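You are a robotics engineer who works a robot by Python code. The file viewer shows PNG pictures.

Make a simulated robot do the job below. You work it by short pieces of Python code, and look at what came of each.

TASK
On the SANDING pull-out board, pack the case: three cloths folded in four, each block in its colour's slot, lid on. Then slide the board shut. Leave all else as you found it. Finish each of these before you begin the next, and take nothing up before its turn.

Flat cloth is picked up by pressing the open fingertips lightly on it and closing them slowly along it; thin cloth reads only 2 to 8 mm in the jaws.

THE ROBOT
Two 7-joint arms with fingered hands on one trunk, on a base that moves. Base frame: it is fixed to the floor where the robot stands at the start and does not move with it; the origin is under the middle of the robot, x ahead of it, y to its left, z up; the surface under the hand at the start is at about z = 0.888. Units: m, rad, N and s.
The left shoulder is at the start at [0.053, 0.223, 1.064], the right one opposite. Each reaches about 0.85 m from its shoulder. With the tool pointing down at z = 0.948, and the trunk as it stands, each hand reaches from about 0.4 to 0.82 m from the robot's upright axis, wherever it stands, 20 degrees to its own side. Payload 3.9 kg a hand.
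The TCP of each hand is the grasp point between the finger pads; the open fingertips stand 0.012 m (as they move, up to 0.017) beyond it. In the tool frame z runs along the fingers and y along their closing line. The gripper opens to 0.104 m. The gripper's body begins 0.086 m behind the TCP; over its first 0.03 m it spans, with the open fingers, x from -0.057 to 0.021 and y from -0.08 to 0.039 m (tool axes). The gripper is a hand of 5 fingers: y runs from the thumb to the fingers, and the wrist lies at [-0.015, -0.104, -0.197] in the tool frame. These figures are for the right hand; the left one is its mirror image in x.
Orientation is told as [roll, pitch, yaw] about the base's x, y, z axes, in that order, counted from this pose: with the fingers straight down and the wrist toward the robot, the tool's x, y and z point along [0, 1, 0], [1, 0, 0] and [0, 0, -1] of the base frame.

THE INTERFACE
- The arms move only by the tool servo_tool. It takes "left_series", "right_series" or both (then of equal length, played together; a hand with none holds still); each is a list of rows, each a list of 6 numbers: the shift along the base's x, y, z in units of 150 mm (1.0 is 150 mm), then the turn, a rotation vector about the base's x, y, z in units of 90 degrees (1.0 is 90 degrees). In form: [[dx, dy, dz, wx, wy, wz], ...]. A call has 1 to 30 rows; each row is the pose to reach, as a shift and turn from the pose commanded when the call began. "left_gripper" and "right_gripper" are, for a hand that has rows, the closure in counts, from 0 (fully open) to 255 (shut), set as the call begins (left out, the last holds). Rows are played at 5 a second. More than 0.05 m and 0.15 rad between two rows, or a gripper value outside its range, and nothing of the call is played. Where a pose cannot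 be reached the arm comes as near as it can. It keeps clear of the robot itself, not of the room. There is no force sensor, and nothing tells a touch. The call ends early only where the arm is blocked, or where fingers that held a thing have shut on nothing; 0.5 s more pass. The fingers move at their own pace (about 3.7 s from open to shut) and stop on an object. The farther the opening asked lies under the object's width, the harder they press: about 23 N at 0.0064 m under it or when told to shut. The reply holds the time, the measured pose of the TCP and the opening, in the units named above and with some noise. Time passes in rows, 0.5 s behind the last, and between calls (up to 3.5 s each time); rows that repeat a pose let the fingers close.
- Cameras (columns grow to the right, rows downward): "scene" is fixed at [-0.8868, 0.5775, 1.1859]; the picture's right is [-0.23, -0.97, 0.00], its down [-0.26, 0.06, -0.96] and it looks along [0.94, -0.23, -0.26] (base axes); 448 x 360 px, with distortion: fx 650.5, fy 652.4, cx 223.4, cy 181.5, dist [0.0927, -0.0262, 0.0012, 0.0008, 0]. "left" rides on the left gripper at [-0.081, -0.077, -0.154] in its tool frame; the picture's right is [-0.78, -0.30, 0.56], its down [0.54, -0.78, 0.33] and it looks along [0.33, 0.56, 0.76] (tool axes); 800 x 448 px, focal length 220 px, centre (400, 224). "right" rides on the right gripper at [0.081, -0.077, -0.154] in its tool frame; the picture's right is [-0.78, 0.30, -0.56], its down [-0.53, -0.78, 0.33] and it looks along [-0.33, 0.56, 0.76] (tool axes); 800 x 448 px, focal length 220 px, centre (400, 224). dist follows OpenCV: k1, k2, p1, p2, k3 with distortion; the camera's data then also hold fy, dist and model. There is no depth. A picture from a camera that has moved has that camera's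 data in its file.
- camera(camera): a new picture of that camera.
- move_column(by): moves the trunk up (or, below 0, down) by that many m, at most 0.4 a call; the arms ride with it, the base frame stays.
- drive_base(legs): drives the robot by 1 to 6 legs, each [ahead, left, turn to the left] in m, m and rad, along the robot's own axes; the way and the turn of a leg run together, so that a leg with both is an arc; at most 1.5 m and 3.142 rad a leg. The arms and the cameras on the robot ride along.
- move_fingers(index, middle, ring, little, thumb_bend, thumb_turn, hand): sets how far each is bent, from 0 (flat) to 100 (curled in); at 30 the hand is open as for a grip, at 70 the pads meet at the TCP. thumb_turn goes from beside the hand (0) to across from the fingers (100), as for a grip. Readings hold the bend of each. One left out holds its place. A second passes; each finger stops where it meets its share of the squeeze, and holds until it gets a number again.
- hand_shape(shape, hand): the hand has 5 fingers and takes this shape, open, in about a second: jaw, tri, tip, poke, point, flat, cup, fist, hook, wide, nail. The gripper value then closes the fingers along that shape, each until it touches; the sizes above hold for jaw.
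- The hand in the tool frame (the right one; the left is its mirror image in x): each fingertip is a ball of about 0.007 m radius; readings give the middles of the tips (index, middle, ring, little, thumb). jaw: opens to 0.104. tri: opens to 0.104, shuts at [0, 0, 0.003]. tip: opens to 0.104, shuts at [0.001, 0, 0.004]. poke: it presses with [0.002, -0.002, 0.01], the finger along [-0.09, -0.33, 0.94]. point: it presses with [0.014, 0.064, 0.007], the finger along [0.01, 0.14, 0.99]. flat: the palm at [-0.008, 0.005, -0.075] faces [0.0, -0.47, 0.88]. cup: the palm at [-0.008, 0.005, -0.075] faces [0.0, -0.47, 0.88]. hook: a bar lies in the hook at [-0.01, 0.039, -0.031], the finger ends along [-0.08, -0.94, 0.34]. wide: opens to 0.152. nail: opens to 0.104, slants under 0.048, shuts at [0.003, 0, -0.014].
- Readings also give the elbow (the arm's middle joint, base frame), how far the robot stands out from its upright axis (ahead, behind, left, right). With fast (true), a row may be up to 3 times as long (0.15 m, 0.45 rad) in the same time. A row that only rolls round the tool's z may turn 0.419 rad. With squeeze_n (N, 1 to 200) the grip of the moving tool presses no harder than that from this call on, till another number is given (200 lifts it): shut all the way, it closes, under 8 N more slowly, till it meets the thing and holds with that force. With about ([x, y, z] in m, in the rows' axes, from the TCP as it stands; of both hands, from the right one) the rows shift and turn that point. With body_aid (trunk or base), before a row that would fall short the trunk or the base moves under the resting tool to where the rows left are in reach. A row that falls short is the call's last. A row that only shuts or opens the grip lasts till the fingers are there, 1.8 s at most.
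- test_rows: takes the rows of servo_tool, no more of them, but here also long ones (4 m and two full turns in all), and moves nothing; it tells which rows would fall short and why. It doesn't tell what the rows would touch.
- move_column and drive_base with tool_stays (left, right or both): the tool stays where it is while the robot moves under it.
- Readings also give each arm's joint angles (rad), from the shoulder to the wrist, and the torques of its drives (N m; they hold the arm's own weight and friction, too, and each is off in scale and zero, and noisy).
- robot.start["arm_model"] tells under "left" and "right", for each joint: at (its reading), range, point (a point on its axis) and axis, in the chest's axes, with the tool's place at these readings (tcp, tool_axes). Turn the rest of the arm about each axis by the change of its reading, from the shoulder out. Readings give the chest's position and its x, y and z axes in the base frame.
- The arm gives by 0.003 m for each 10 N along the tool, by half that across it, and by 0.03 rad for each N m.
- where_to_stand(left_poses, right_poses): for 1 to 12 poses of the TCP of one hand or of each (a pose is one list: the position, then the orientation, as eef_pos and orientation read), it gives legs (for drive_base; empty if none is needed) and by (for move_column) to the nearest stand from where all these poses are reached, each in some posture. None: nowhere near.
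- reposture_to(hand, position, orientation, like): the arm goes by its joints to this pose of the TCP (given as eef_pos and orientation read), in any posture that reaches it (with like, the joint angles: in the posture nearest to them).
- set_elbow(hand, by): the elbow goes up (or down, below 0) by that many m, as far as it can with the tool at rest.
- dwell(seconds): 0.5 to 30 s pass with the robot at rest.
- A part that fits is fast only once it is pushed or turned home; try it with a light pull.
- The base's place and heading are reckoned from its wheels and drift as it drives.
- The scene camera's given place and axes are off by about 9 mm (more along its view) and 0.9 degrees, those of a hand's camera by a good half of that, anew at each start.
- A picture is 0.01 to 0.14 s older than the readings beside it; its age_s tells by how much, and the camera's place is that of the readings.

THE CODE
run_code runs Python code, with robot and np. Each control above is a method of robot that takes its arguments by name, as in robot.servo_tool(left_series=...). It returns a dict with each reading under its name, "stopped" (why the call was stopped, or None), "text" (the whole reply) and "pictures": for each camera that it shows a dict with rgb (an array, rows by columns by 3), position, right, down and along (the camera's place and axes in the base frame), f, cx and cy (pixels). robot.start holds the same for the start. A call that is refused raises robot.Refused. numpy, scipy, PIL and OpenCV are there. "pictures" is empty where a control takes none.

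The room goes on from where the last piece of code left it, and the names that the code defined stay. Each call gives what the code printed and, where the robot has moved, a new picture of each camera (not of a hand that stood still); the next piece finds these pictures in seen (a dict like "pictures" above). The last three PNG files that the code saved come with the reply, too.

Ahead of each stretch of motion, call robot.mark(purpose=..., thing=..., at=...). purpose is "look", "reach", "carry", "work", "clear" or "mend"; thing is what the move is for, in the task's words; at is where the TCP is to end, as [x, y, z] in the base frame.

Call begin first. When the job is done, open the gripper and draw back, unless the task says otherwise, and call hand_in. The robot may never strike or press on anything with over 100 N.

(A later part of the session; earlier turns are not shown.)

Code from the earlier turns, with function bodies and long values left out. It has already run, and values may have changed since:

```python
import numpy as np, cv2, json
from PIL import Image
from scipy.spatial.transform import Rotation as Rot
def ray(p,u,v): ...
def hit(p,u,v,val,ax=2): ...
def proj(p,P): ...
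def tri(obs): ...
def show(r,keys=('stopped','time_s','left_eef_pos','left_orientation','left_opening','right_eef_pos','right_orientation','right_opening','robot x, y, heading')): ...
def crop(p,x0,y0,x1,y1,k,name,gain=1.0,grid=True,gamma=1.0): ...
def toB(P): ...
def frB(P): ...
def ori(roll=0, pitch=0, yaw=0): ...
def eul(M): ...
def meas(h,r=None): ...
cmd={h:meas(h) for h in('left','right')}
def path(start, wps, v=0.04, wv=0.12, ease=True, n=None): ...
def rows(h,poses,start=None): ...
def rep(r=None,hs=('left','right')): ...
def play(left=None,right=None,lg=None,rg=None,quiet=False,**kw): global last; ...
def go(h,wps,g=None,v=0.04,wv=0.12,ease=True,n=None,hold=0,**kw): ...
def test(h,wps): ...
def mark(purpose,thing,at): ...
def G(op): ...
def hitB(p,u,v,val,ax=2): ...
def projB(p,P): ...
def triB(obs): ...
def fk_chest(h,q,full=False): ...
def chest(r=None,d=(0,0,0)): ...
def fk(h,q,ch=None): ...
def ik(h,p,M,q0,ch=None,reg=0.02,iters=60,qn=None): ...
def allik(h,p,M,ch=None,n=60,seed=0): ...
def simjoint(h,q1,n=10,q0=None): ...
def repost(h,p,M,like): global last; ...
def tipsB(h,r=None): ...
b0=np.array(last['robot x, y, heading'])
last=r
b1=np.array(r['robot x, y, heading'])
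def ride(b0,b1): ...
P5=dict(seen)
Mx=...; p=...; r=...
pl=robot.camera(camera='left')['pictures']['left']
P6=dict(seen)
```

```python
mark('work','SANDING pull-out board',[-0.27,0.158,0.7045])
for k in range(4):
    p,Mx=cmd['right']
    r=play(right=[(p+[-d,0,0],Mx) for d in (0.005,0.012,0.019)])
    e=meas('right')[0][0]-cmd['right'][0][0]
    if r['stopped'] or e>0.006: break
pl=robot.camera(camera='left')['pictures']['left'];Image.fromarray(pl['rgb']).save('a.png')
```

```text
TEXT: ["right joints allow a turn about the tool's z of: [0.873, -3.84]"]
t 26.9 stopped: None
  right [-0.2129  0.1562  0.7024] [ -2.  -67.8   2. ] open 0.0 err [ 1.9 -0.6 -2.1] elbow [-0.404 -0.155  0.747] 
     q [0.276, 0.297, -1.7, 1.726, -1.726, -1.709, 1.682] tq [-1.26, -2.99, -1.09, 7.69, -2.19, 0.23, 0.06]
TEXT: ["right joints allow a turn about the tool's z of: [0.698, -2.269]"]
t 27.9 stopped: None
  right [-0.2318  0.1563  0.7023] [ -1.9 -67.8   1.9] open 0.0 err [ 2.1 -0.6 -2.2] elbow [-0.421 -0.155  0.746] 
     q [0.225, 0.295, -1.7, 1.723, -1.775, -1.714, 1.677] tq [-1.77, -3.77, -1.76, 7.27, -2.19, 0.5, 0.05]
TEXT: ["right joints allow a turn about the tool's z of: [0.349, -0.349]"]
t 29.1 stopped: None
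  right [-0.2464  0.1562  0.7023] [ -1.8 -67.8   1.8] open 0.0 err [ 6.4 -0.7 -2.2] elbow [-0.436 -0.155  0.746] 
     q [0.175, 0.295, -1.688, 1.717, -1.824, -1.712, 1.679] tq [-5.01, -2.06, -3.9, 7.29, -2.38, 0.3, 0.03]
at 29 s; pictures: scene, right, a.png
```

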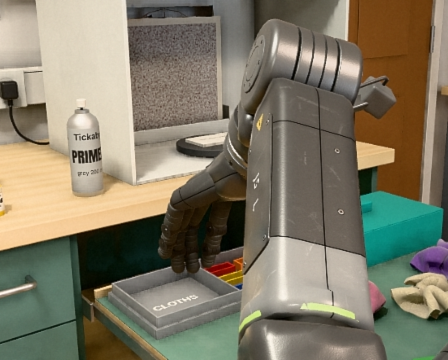

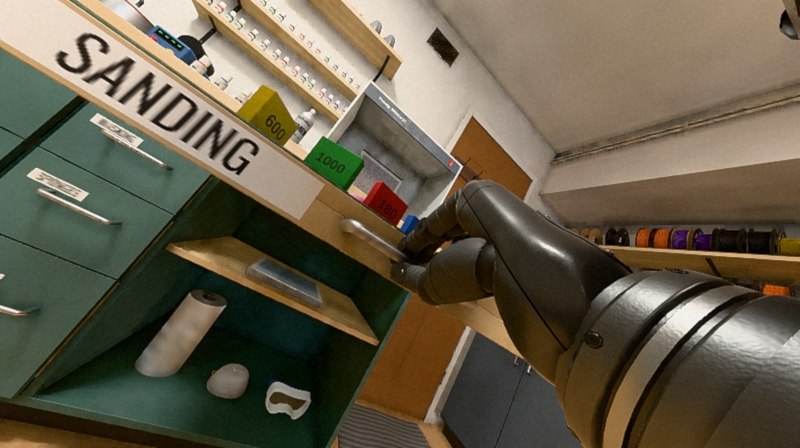

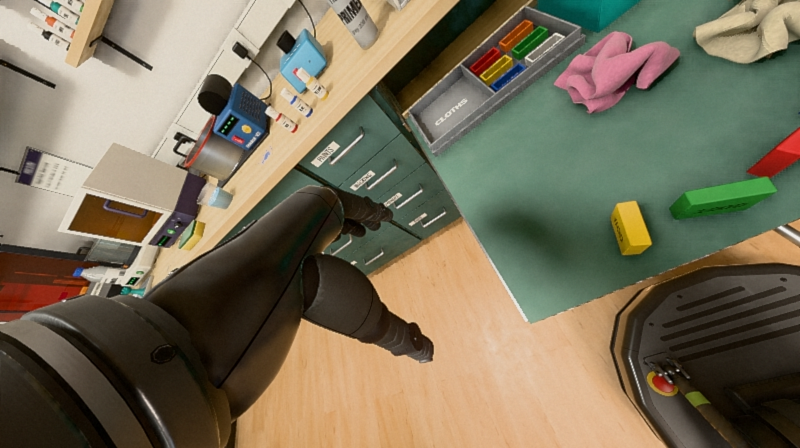

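```python
P7=dict(seen);P7['left']=pl
mark('clear','handle of the SANDING board',[-0.31,0.158,0.705])
p,Mx=cmd['right']
r=play(right=[(p+[0.005,0,0],Mx)]*4,rg=G(0.05),squeeze_n=200)
print(r['right_fingertips'])
if r['right_opening']>0.035:
    b0=np.array(last['robot x, y, heading'])
    r=robot.drive_base(legs=[[-0.06,0,0]]);last=r
    b1=np.array(r['robot x, y, heading']);print(b0,b1,r['stopped'])
    cmd={h:meas(h) for h in cmd};rep()
    print(chest())
```

```text
TEXT: ["right joints allow a turn about the tool's z of: [0.524, -0.524]"]
t 31.0 stopped: None
  right [-0.2505  0.1573  0.7025] [ -2.  -67.7   2. ] open 0.0497 err [-2.7  0.4 -2. ] elbow [-0.438 -0.154  0.746] 
     q [0.171, 0.295, -1.689, 1.719, -1.824, -1.71, 1.676] tq [0.32, -1.44, 0.13, 6.19, -1.14, -0.11, -0.09]
[[0.0063, 0.0314, 0.0034], [-0.0111, 0.0316, 0.0033], [-0.0268, 0.0316, 0.0011], [-0.0429, 0.0345, -0.0127], [0.0, -0.033, 0.0031]]
[-0.5123 -0.0376  0.352 ] [-0.5699 -0.0552  0.353 ] None
t 32.5 stopped: None
  left [-0.2213  0.5214  0.9402] [-0.2 -0.1 -0.3] open 0.1037 err [0. 0. 0.] elbow [-0.52   0.676  0.955] 
     q [-0.152, 1.176, 0.881, 2.443, 1.347, -1.677, 0.548] tq [5.73, 9.12, 5.69, -0.64, -0.38, 0.56, -0.02]
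  right [-0.3104  0.1568  0.7027] [ -2.  -67.8   2. ] open 0.0497 err [0. 0. 0.] elbow [-0.498 -0.154  0.746] 
     q [0.171, 0.295, -1.689, 1.719, -1.824, -1.71, 1.676] tq [-0.22, -1.77, 0.28, 6.44, -1.16, -0.14, -0.09]
(array([-0.5427,  0.1467,  1.0702]), array([[ 0.9892,  0.0038,  0.1465],
       [-0.004 ,  1.    ,  0.0011],
       [-0.1464, -0.0017,  0.9892]]))
at 32 s; pictures: scene, right, left
```

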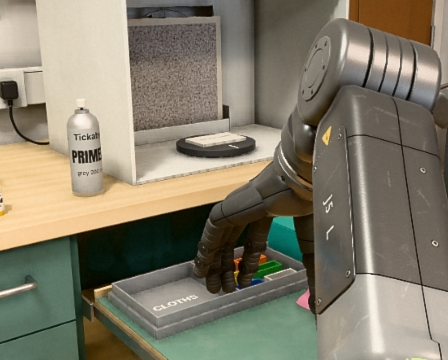

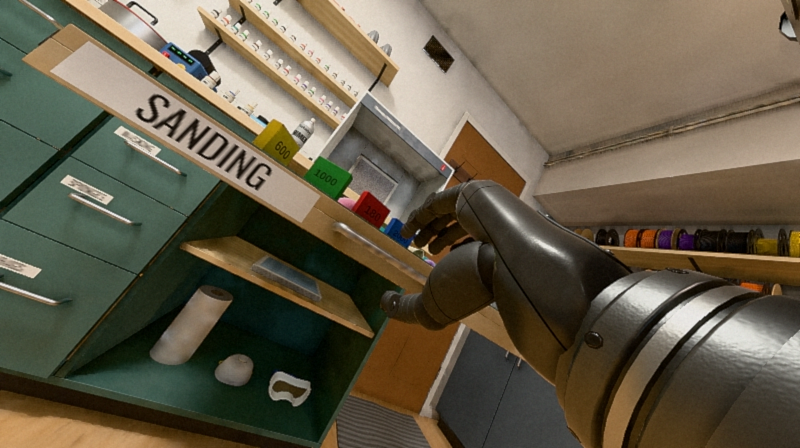

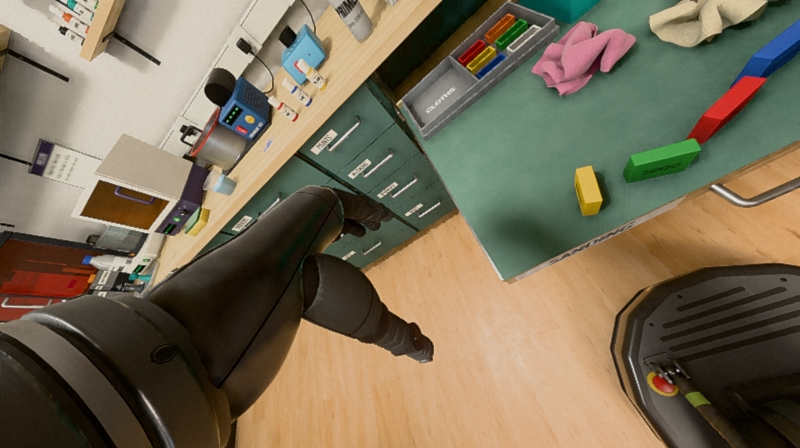

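```python
P8=dict(seen)
wr=[([-0.30,0.13,0.79],ori(0,-58,0)),([-0.24,0.08,0.86],ori(0,-42,0)),([-0.12,0.04,0.875],ori(0,-15,0)),([-0.02,0.03,0.86],ori(0,0,0))]
wl=[([-0.02,0.38,0.86],ori(0,0,0))]
pr=path(cmd['right'],wr);pl_=path(cmd['left'],wl,n=len(pr))
t=robot.test_rows(right_series=rows('right',pr),left_series=rows('left',pl_));print(len(pr),t['text'])
if 'short' not in t['text']:
    mark('reach','pink cloth',[-0.02,0.03,0.86])
    r=play(left=pl_,right=pr,lg=G(0.05))
```

```text
13 right hand would fall short: row 1, 2, 3, 4, 5, 6, 7, 8, 9, 10, 11, 12, 13 (row 1: the arm would meet the robot's body; short by 0.006 m and 0.017 rad; another posture of the arm reaches the last pose; with body_aid the robot looks for a place from which the rows are in reach)
left fingertips at the last pose, as now bent (base frame): [[-0.093, 0.364, 0.857], [-0.098, 0.38, 0.856], [-0.103, 0.396, 0.86], [-0.111, 0.409, 0.879], [-0.205, 0.328, 0.858]]
right fingertips at the last pose, as now bent (base frame): [[-0.001, 0.038, 0.856], [0.005, 0.022, 0.857], [0.011, 0.007, 0.859], [0.019, -0.007, 0.873], [-0.06, 0.01, 0.857]]
at 32 s; pictures: scene
```

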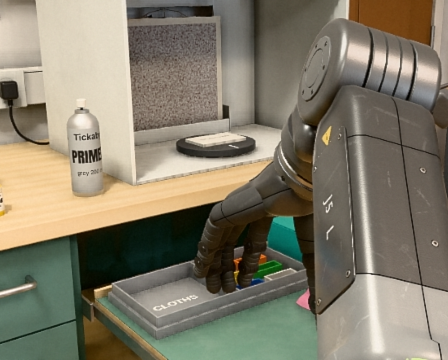

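```python
cands=[
[([-0.295,0.06,0.73],ori(0,-66,8)),([-0.285,0.0,0.80],ori(0,-58,15)),([-0.22,-0.01,0.86],ori(0,-40,15)),([-0.12,0.01,0.875],ori(0,-15,8)),([-0.02,0.03,0.86],ori(0,0,0))],
[([-0.29,0.10,0.76],ori(0,-68,0)),([-0.27,0.04,0.83],ori(0,-62,5)),([-0.2,0.02,0.88],ori(0,-45,5)),([-0.10,0.02,0.885],ori(0,-20,3)),([-0.02,0.03,0.86],ori(0,0,0))],
]
for wr in cands:
    pr=path(cmd['right'],wr)
    t=robot.test_rows(right_series=rows('right',pr));print(len(pr),t['text'])
```

```text
15 right hand would fall short: row 4, 6, 7, 8, 9, 10, 11, 12, 13, 14, 15 (row 4: the arm would meet the robot's body; short by 0.031 m and 0.07 rad; another posture of the arm reaches the last pose; with body_aid the robot looks for a place from which the rows are in reach)
right fingertips at the last pose, as now bent (base frame): [[-0.001, 0.038, 0.856], [0.005, 0.022, 0.857], [0.011, 0.007, 0.859], [0.019, -0.007, 0.873], [-0.06, 0.01, 0.857]]
15 right hand would fall short: row 2, 3, 4, 5, 6, 7, 8, 9, 10, 11, 12, 13, 14, 15 (row 2: the arm would meet the robot's body; short by 0.023 m and 0.0 rad; another posture of the arm reaches the last pose; with body_aid the robot looks for a place from which the rows are in reach)
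right fingertips at the last pose, as now bent (base frame): [[-0.001, 0.038, 0.856], [0.005, 0.022, 0.857], [0.011, 0.007, 0.859], [0.019, -0.007, 0.873], [-0.06, 0.01, 0.857]]
at 32 s; pictures: scene
```

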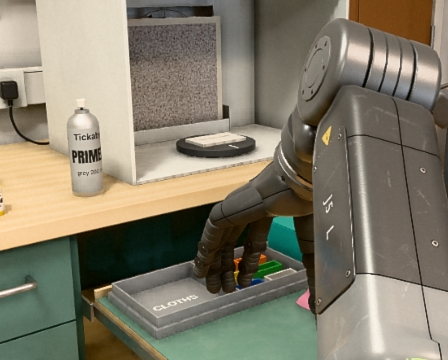

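```python
cands=[
[([-0.30,0.03,0.72],ori(0,-66,25)),([-0.295,-0.02,0.78],ori(0,-60,40)),([-0.25,-0.03,0.855],ori(0,-45,40)),([-0.13,0.0,0.875],ori(0,-18,20)),([-0.02,0.03,0.86],ori(0,0,0))],
[([-0.30,0.08,0.72],ori(0,-66,35)),([-0.29,0.04,0.79],ori(0,-58,50)),([-0.24,0.02,0.86],ori(0,-42,45)),([-0.13,0.02,0.875],ori(0,-18,22)),([-0.02,0.03,0.86],ori(0,0,0))],
[([-0.30,-0.04,0.72],ori(0,-66,15)),([-0.295,-0.10,0.78],ori(0,-60,25)),([-0.24,-0.10,0.855],ori(0,-45,25)),([-0.13,-0.04,0.875],ori(0,-18,12)),([-0.02,0.03,0.86],ori(0,0,0))],
]
for wr in cands:
    pr=path(cmd['right'],wr)
    t=robot.test_rows(right_series=rows('right',pr));print(len(pr),t['text'])
```

```text
18 right hand would fall short: row 8, 9, 10, 11, 12, 13, 14, 15, 16, 17, 18 (row 8: joint 4 at its end (1 is at the shoulder); short by 0.009 m and 0.035 rad; another posture of the arm reaches the last pose; with body_aid the robot looks for a place from which the rows are in reach)
right fingertips at the last pose, as now bent (base frame): [[-0.001, 0.038, 0.856], [0.005, 0.022, 0.857], [0.011, 0.007, 0.859], [0.019, -0.007, 0.873], [-0.06, 0.01, 0.857]]
20 right hand would fall short: row 10, 11, 12, 13, 14, 15, 16, 17, 18, 19, 20 (row 10: joint 4 at its end (1 is at the shoulder); short by 0.034 m and 0.105 rad; another posture of the arm reaches the last pose; with body_aid the robot looks for a place from which the rows are in reach)
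right fingertips at the last pose, as now bent (base frame): [[-0.001, 0.038, 0.856], [0.005, 0.022, 0.857], [0.011, 0.007, 0.859], [0.019, -0.007, 0.873], [-0.06, 0.01, 0.857]]
19 right hand would fall short: row 10, 11, 12, 13, 14, 15, 16, 17, 18, 19 (row 10: joint 4 at its end (1 is at the shoulder); short by 0.017 m and 0.052 rad; another posture of the arm reaches the last pose; with body_aid the robot looks for a place from which the rows are in reach)
right fingertips at the last pose, as now bent (base frame): [[-0.001, 0.038, 0.856], [0.005, 0.022, 0.857], [0.011, 0.007, 0.859], [0.019, -0.007, 0.873], [-0.06, 0.01, 0.857]]
at 32 s; pictures: scene
```

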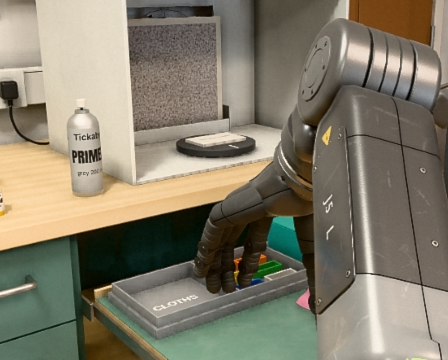

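```python
cands=[
[([-0.30,0.03,0.72],ori(0,-68,25)),([-0.29,-0.01,0.78],ori(0,-68,33)),([-0.25,-0.02,0.84],ori(0,-66,33)),([-0.15,0.0,0.86],ori(0,-50,22)),([-0.06,0.02,0.87],ori(0,-22,8)),([-0.02,0.03,0.86],ori(0,0,0))],
[([-0.30,-0.02,0.72],ori(0,-68,22)),([-0.29,-0.07,0.78],ori(0,-68,30)),([-0.25,-0.07,0.84],ori(0,-66,30)),([-0.15,-0.04,0.86],ori(0,-50,22)),([-0.06,0.0,0.87],ori(0,-22,8)),([-0.02,0.03,0.86],ori(0,0,0))],
]
for wr in cands:
    pr=path(cmd['right'],wr,v=0.044,wv=0.135);pl_=path(cmd['left'],wl,n=len(pr))
    t=robot.test_rows(right_series=rows('right',pr),left_series=rows('left',pl_));print(len(pr),t['text'])
    if 'short' not in t['text']:
        mark('reach','pink cloth',[-0.02,0.03,0.86])
        r=play(left=pl_,right=pr,lg=G(0.05));break
```

```text
18 right hand would fall short: row 9, 10, 11, 12, 13, 14, 15, 16, 17, 18 (row 9: joint 4 at its end (1 is at the shoulder); short by 0.009 m and 0.035 rad; another posture of the arm reaches the last pose; with body_aid the robot looks for a place from which the rows are in reach)
left fingertips at the last pose, as now bent (base frame): [[-0.093, 0.364, 0.857], [-0.098, 0.38, 0.856], [-0.103, 0.396, 0.86], [-0.111, 0.409, 0.879], [-0.205, 0.328, 0.858]]
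right fingertips at the last pose, as now bent (base frame): [[-0.001, 0.038, 0.856], [0.005, 0.022, 0.857], [0.011, 0.007, 0.859], [0.019, -0.007, 0.873], [-0.06, 0.01, 0.857]]
18 right hand would fall short: row 10, 11, 12, 13, 14, 15, 16, 17, 18 (row 10: joint 4 at its end (1 is at the shoulder); short by 0.008 m and 0.035 rad; another posture of the arm reaches the last pose; with body_aid the robot looks for a place from which the rows are in reach)
left fingertips at the last pose, as now bent (base frame): [[-0.093, 0.364, 0.857], [-0.098, 0.38, 0.856], [-0.103, 0.396, 0.86], [-0.111, 0.409, 0.879], [-0.205, 0.328, 0.858]]
right fingertips at the last pose, as now bent (base frame): [[-0.001, 0.038, 0.856], [0.005, 0.022, 0.857], [0.011, 0.007, 0.859], [0.019, -0.007, 0.873], [-0.06, 0.01, 0.857]]
at 32 s; pictures: scene
```

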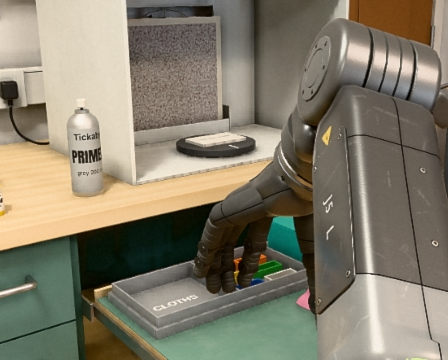

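```python
def wrist(h,p,M): return np.array(p)+M@np.array([-0.015 if h=='right' else 0.015,-0.104,-0.197])
def shoulder(h): return fk(h,last[h+'_joint angles'])[2][1]
q=np.array(last['right_joint angles']);q[3]=2.48;P=fk('right',q)[2];print(np.linalg.norm(P[5]-P[1]))
q[3]=0.3;P=fk('right',q)[2];print(np.linalg.norm(P[5]-P[1]))
wr=[([-0.30,-0.05,0.72],ori(0,-68,25)),([-0.285,-0.10,0.785],ori(0,-68,36)),([-0.235,-0.10,0.835],ori(0,-66,36)),([-0.13,-0.06,0.85],ori(0,-50,25)),([-0.05,0.0,0.865],ori(0,-22,8)),([-0.02,0.03,0.86],ori(0,0,0))]
pr=path(cmd['right'],wr,v=0.044,wv=0.135);pl_=path(cmd['left'],wl,n=len(pr))
print([round(float(np.linalg.norm(wrist('right',*x)-shoulder('right'))),3) for x in pr])
t=robot.test_rows(right_series=rows('right',pr),left_series=rows('left',pl_));print(len(pr),t['text'])
if 'short' not in t['text']:
    mark('reach','pink cloth',[-0.02,0.03,0.86])
    r=play(left=pl_,right=pr,lg=G(0.05))
```

```text
0.24361652117840277
0.6288697437116613
[0.426, 0.399, 0.381, 0.372, 0.373, 0.364, 0.351, 0.333, 0.313, 0.288, 0.271, 0.261, 0.252, 0.254, 0.266, 0.289, 0.315, 0.344, 0.377, 0.392]
20 every row is in reach
left fingertips at the last pose, as now bent (base frame): [[-0.093, 0.364, 0.857], [-0.098, 0.38, 0.856], [-0.103, 0.396, 0.86], [-0.111, 0.409, 0.879], [-0.205, 0.328, 0.858]]
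right fingertips at the last pose, as now bent (base frame): [[-0.001, 0.038, 0.856], [0.005, 0.022, 0.857], [0.011, 0.007, 0.859], [0.019, -0.007, 0.873], [-0.06, 0.01, 0.857]]
TEXT: ["left joints allow a turn about the tool's z of: [0.349, -1.222]", "right joints allow a turn about the tool's z of: [2.094, -3.665]"]
t 37.8 stopped: None
  left [-0.0186  0.379   0.8602] [-0.1  0.1 -0.2] open 0.0497 err [ 1.4 -1.   0.2] elbow [-0.304  0.593  1.201] 
     q [-0.752, 2.342, 0.668, 1.991, 1.127, -0.775, 1.374] tq [20.53, 3.61, 7.84, -2.69, -0.45, 0.09, 0.02]
  right [-0.019  0.03   0.86 ] [ 0.   0.1 -0.1] open 0.0497 err [1. 0. 0.] elbow [-0.236 -0.264  1.021] 
     q [1.538, 0.66, -1.374, 1.946, 0.855, -1.494, 1.246] tq [11.77, 0.54, 4.32, 1.58, -0.78, 0.14, -0.1]
at 38 s; pictures: scene, right, left
```

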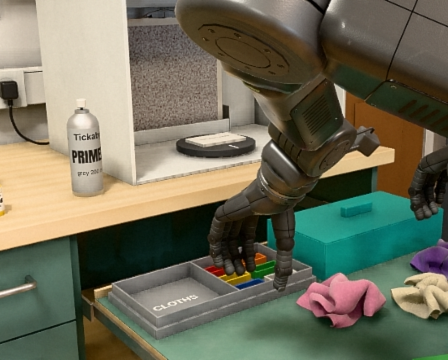

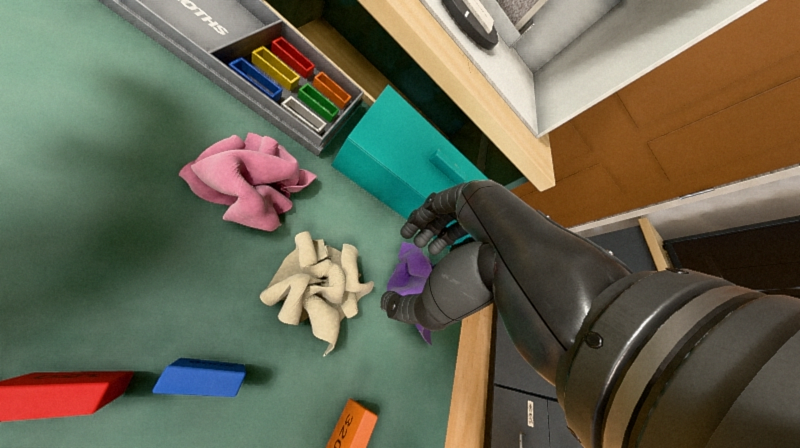

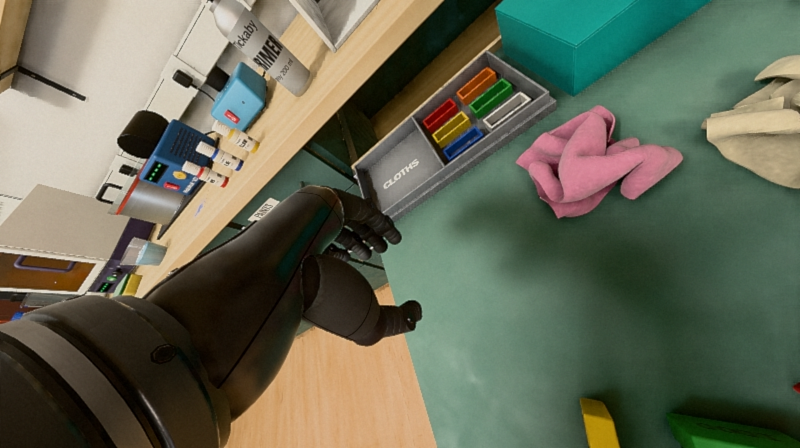

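```python
P9=dict(seen)
ZB=0.732
def ortho(p,u0,u1,w0,w1,z=None,res=0.0005,name=None,grid=0.05,gamma=0.85,pts=None):
    z=ZB if z is None else z
    us=np.arange(u1,u0,-res);ws=np.arange(w1,w0,-res)
    W,U=np.meshgrid(ws,us);X=np.stack([U.ravel(),W.ravel(),np.full(U.size,z)],1)
    Xb=frB(X)-np.array(p['position']);dep=Xb@np.array(p['along'])
    uv=projB(p,X).astype(np.float32);uv[dep<0.01]=-100
    im=cv2.remap(p['rgb'],uv[:,0].reshape(U.shape),uv[:,1].reshape(U.shape),cv2.INTER_CUBIC)
    im=(255*(im/255.)**gamma).astype(np.uint8).copy()
    if grid:
        for u in np.arange(np.ceil(u0/grid)*grid,u1,grid):
            y=int(round((u1-u)/res));cv2.putText(im,'%.2f'%u,(2,y+4),0,0.42,(255,255,0),1)
            for w in np.arange(np.ceil(w0/grid)*grid,w1,grid):
                x=int(round((w1-w)/res));cv2.drawMarker(im,(x,y),(255,255,0),cv2.MARKER_CROSS,7,1)
        for w in np.arange(np.ceil(w0/grid)*grid,w1,grid):
            x=int(round((w1-w)/res));cv2.putText(im,'%.2f'%w,(x-16,12),0,0.42,(255,255,0),1)
    for q in (pts if pts is not None else []):
        cv2.circle(im,(int(round((w1-q[1])/res)),int(round((u1-q[0])/res))),4,(255,0,0),1)
    if name: Image.fromarray(im).save(name)
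    return im
ortho(P9['right'],-0.25,0.32,-0.22,0.5,res=0.0006,name='a.png')
ortho(P9['left'],-0.25,0.32,-0.22,0.5,res=0.0006,name='b.png')
crop(P9['scene'],260,180,448,350,6,'c.png')
```

```text
at 38 s; pictures: a.png, b.png, c.png
```

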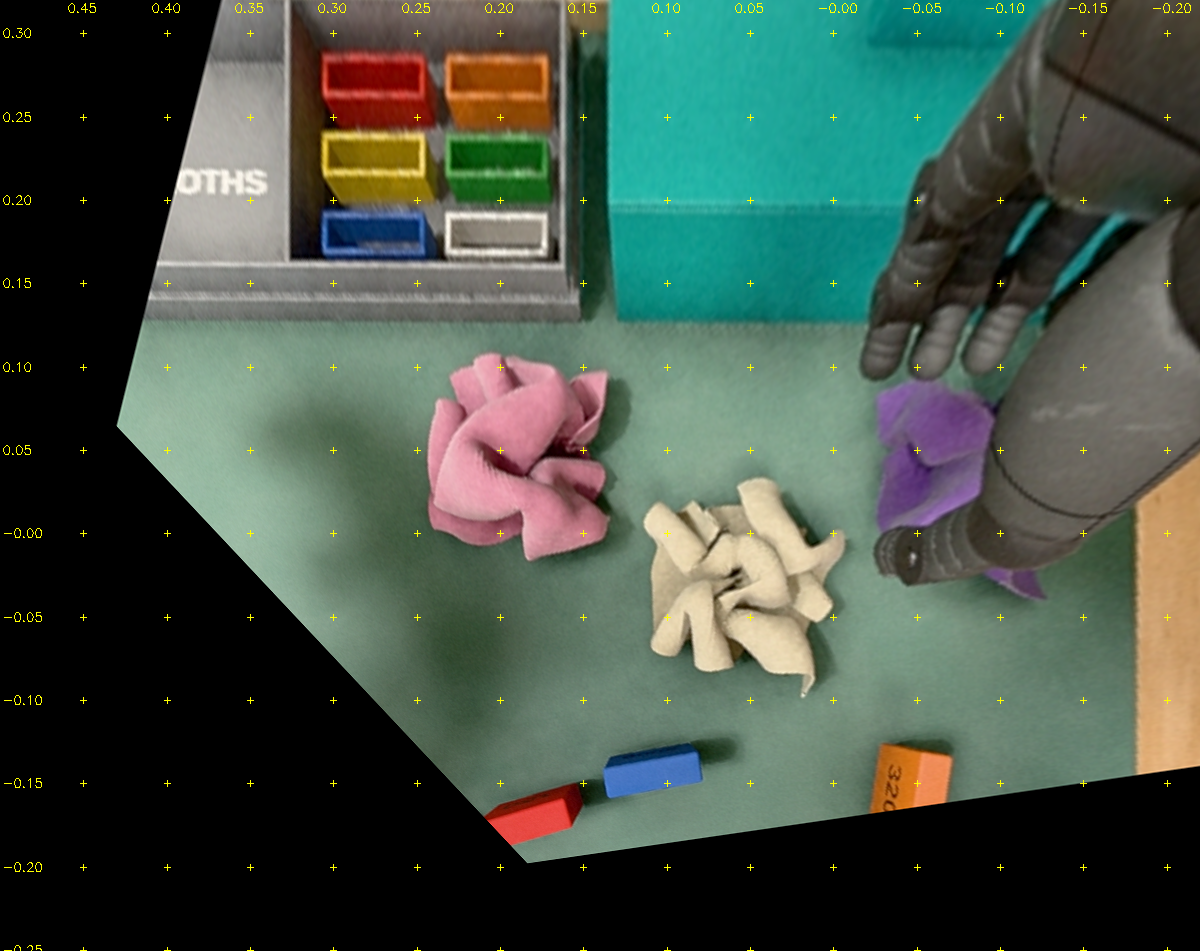

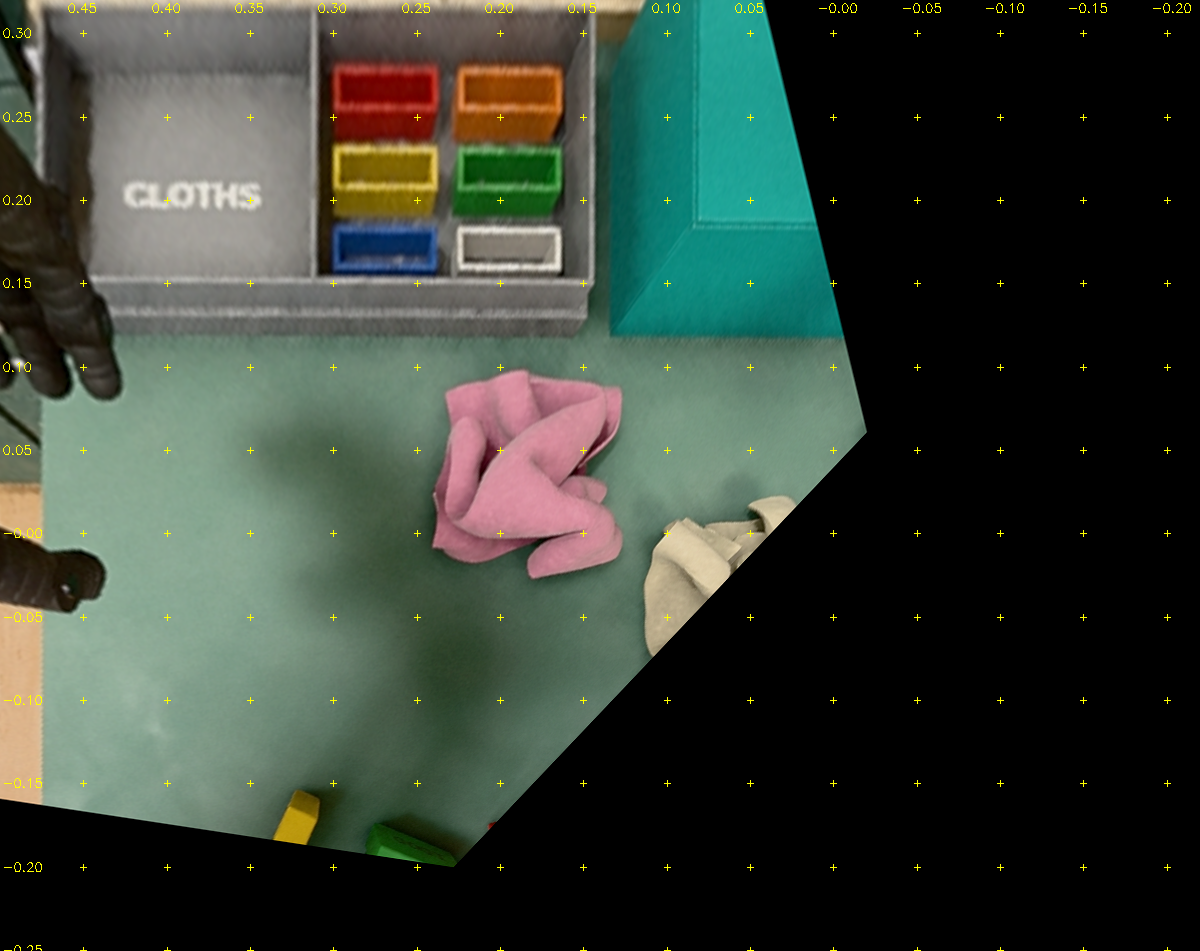

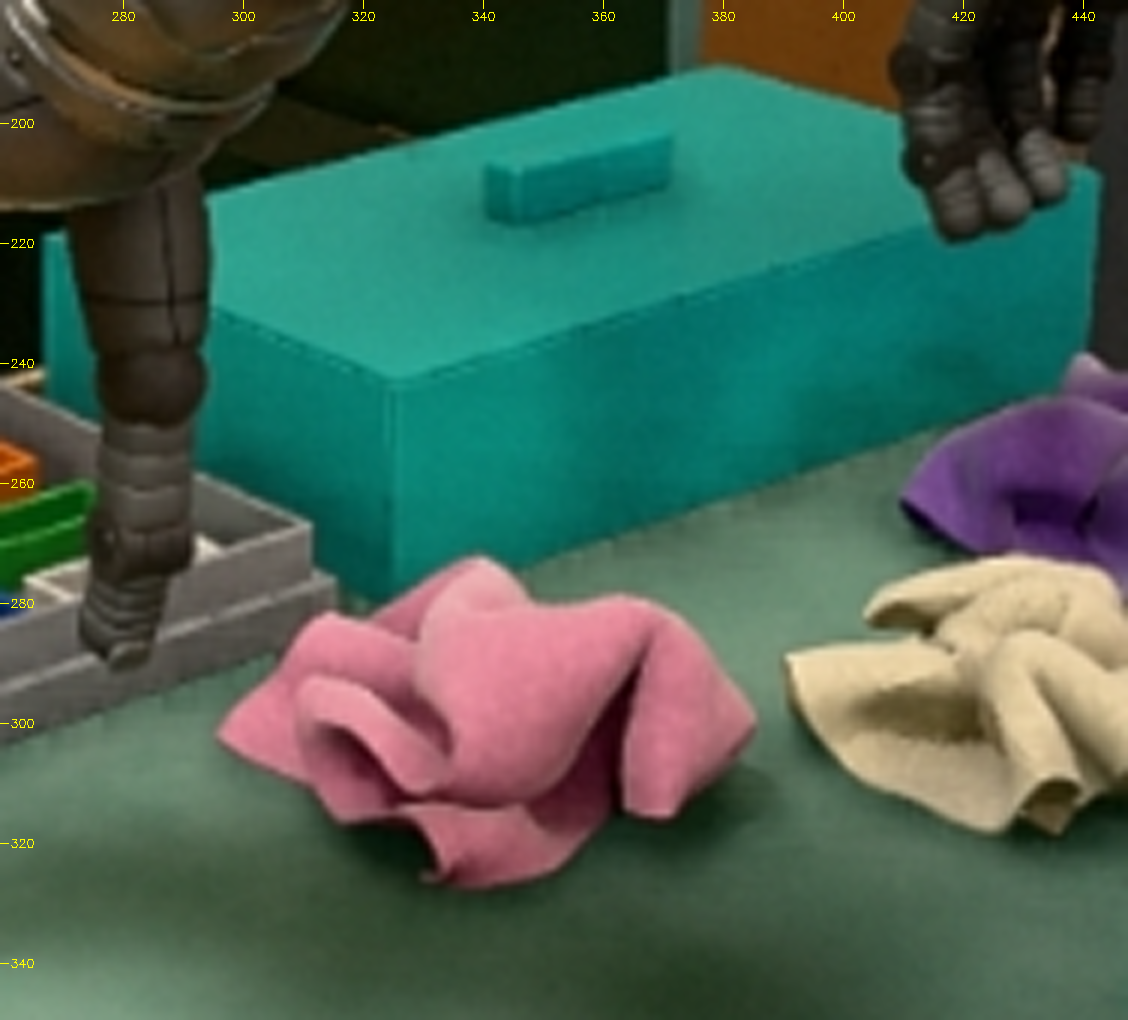

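```python
def overlay(p,x0,y0,x1,y1,k,name,P,gamma=0.7,rad=None):
    crop(p,x0,y0,x1,y1,k,name,gamma=gamma)
    c=np.array(Image.open(name))
    for X,(u,v) in zip(np.atleast_2d(P),projB(p,P)):
        d=np.linalg.norm(frB(X)-p['position'])
        cv2.circle(c,(int((u-x0+.5)*k),int((v-y0+.5)*k)),int(k*p['f']*rad/d) if rad else 3,(255,0,0),1)
    Image.fromarray(c).save(name)
overlay(P9['right'],370,200,470,330,8,'a.png',tipsB('right'),rad=0.007)
overlay(P9['left'],330,200,440,340,8,'b.png',tipsB('left'),rad=0.007,gamma=0.55)
```

```text
at 38 s; pictures: a.png, b.png
```

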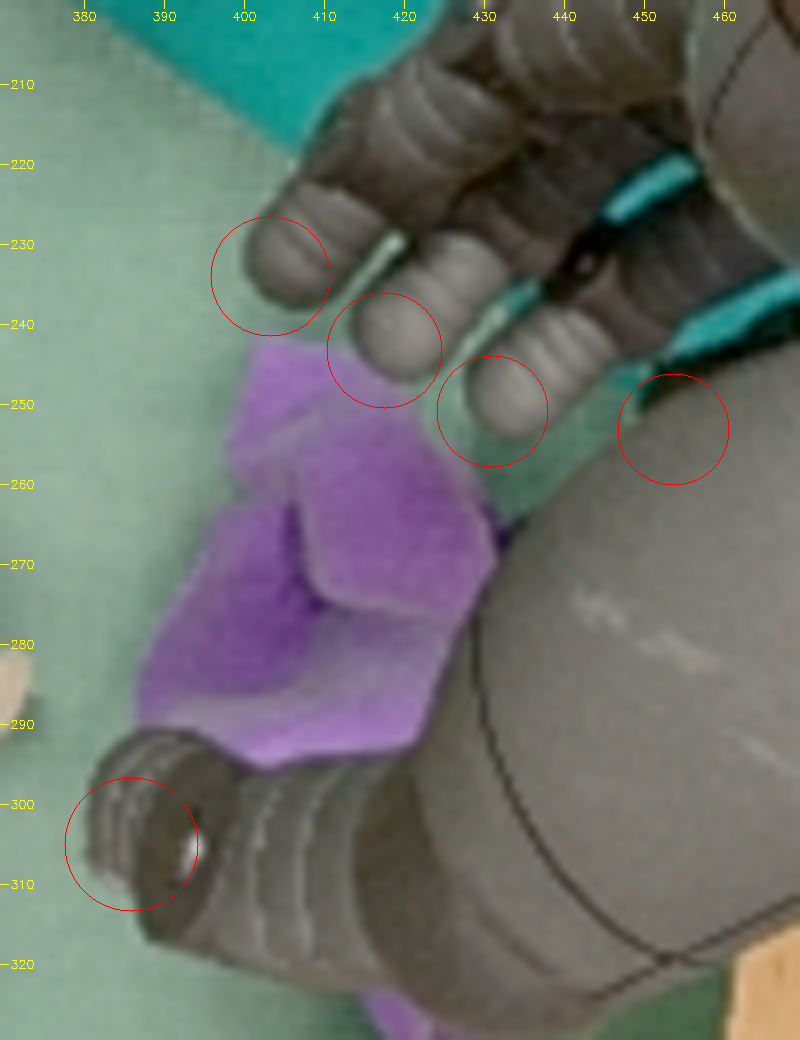

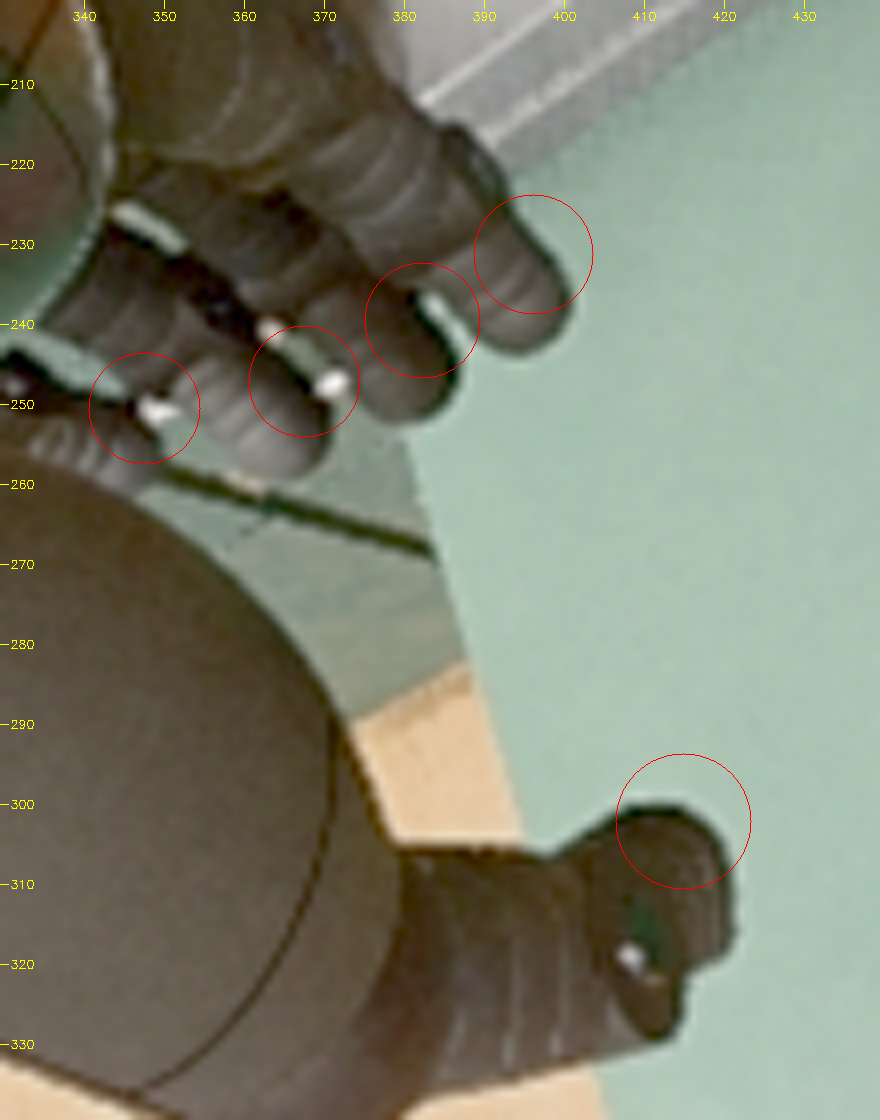

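```python
crop(P9['right'],200,0,400,180,6,'a.png')
crop(P9['left'],400,30,600,180,6,'b.png')
crop(P8['left'],440,0,600,100,8,'c.png')
```

```text
at 38 s; pictures: a.png, b.png, c.png
```

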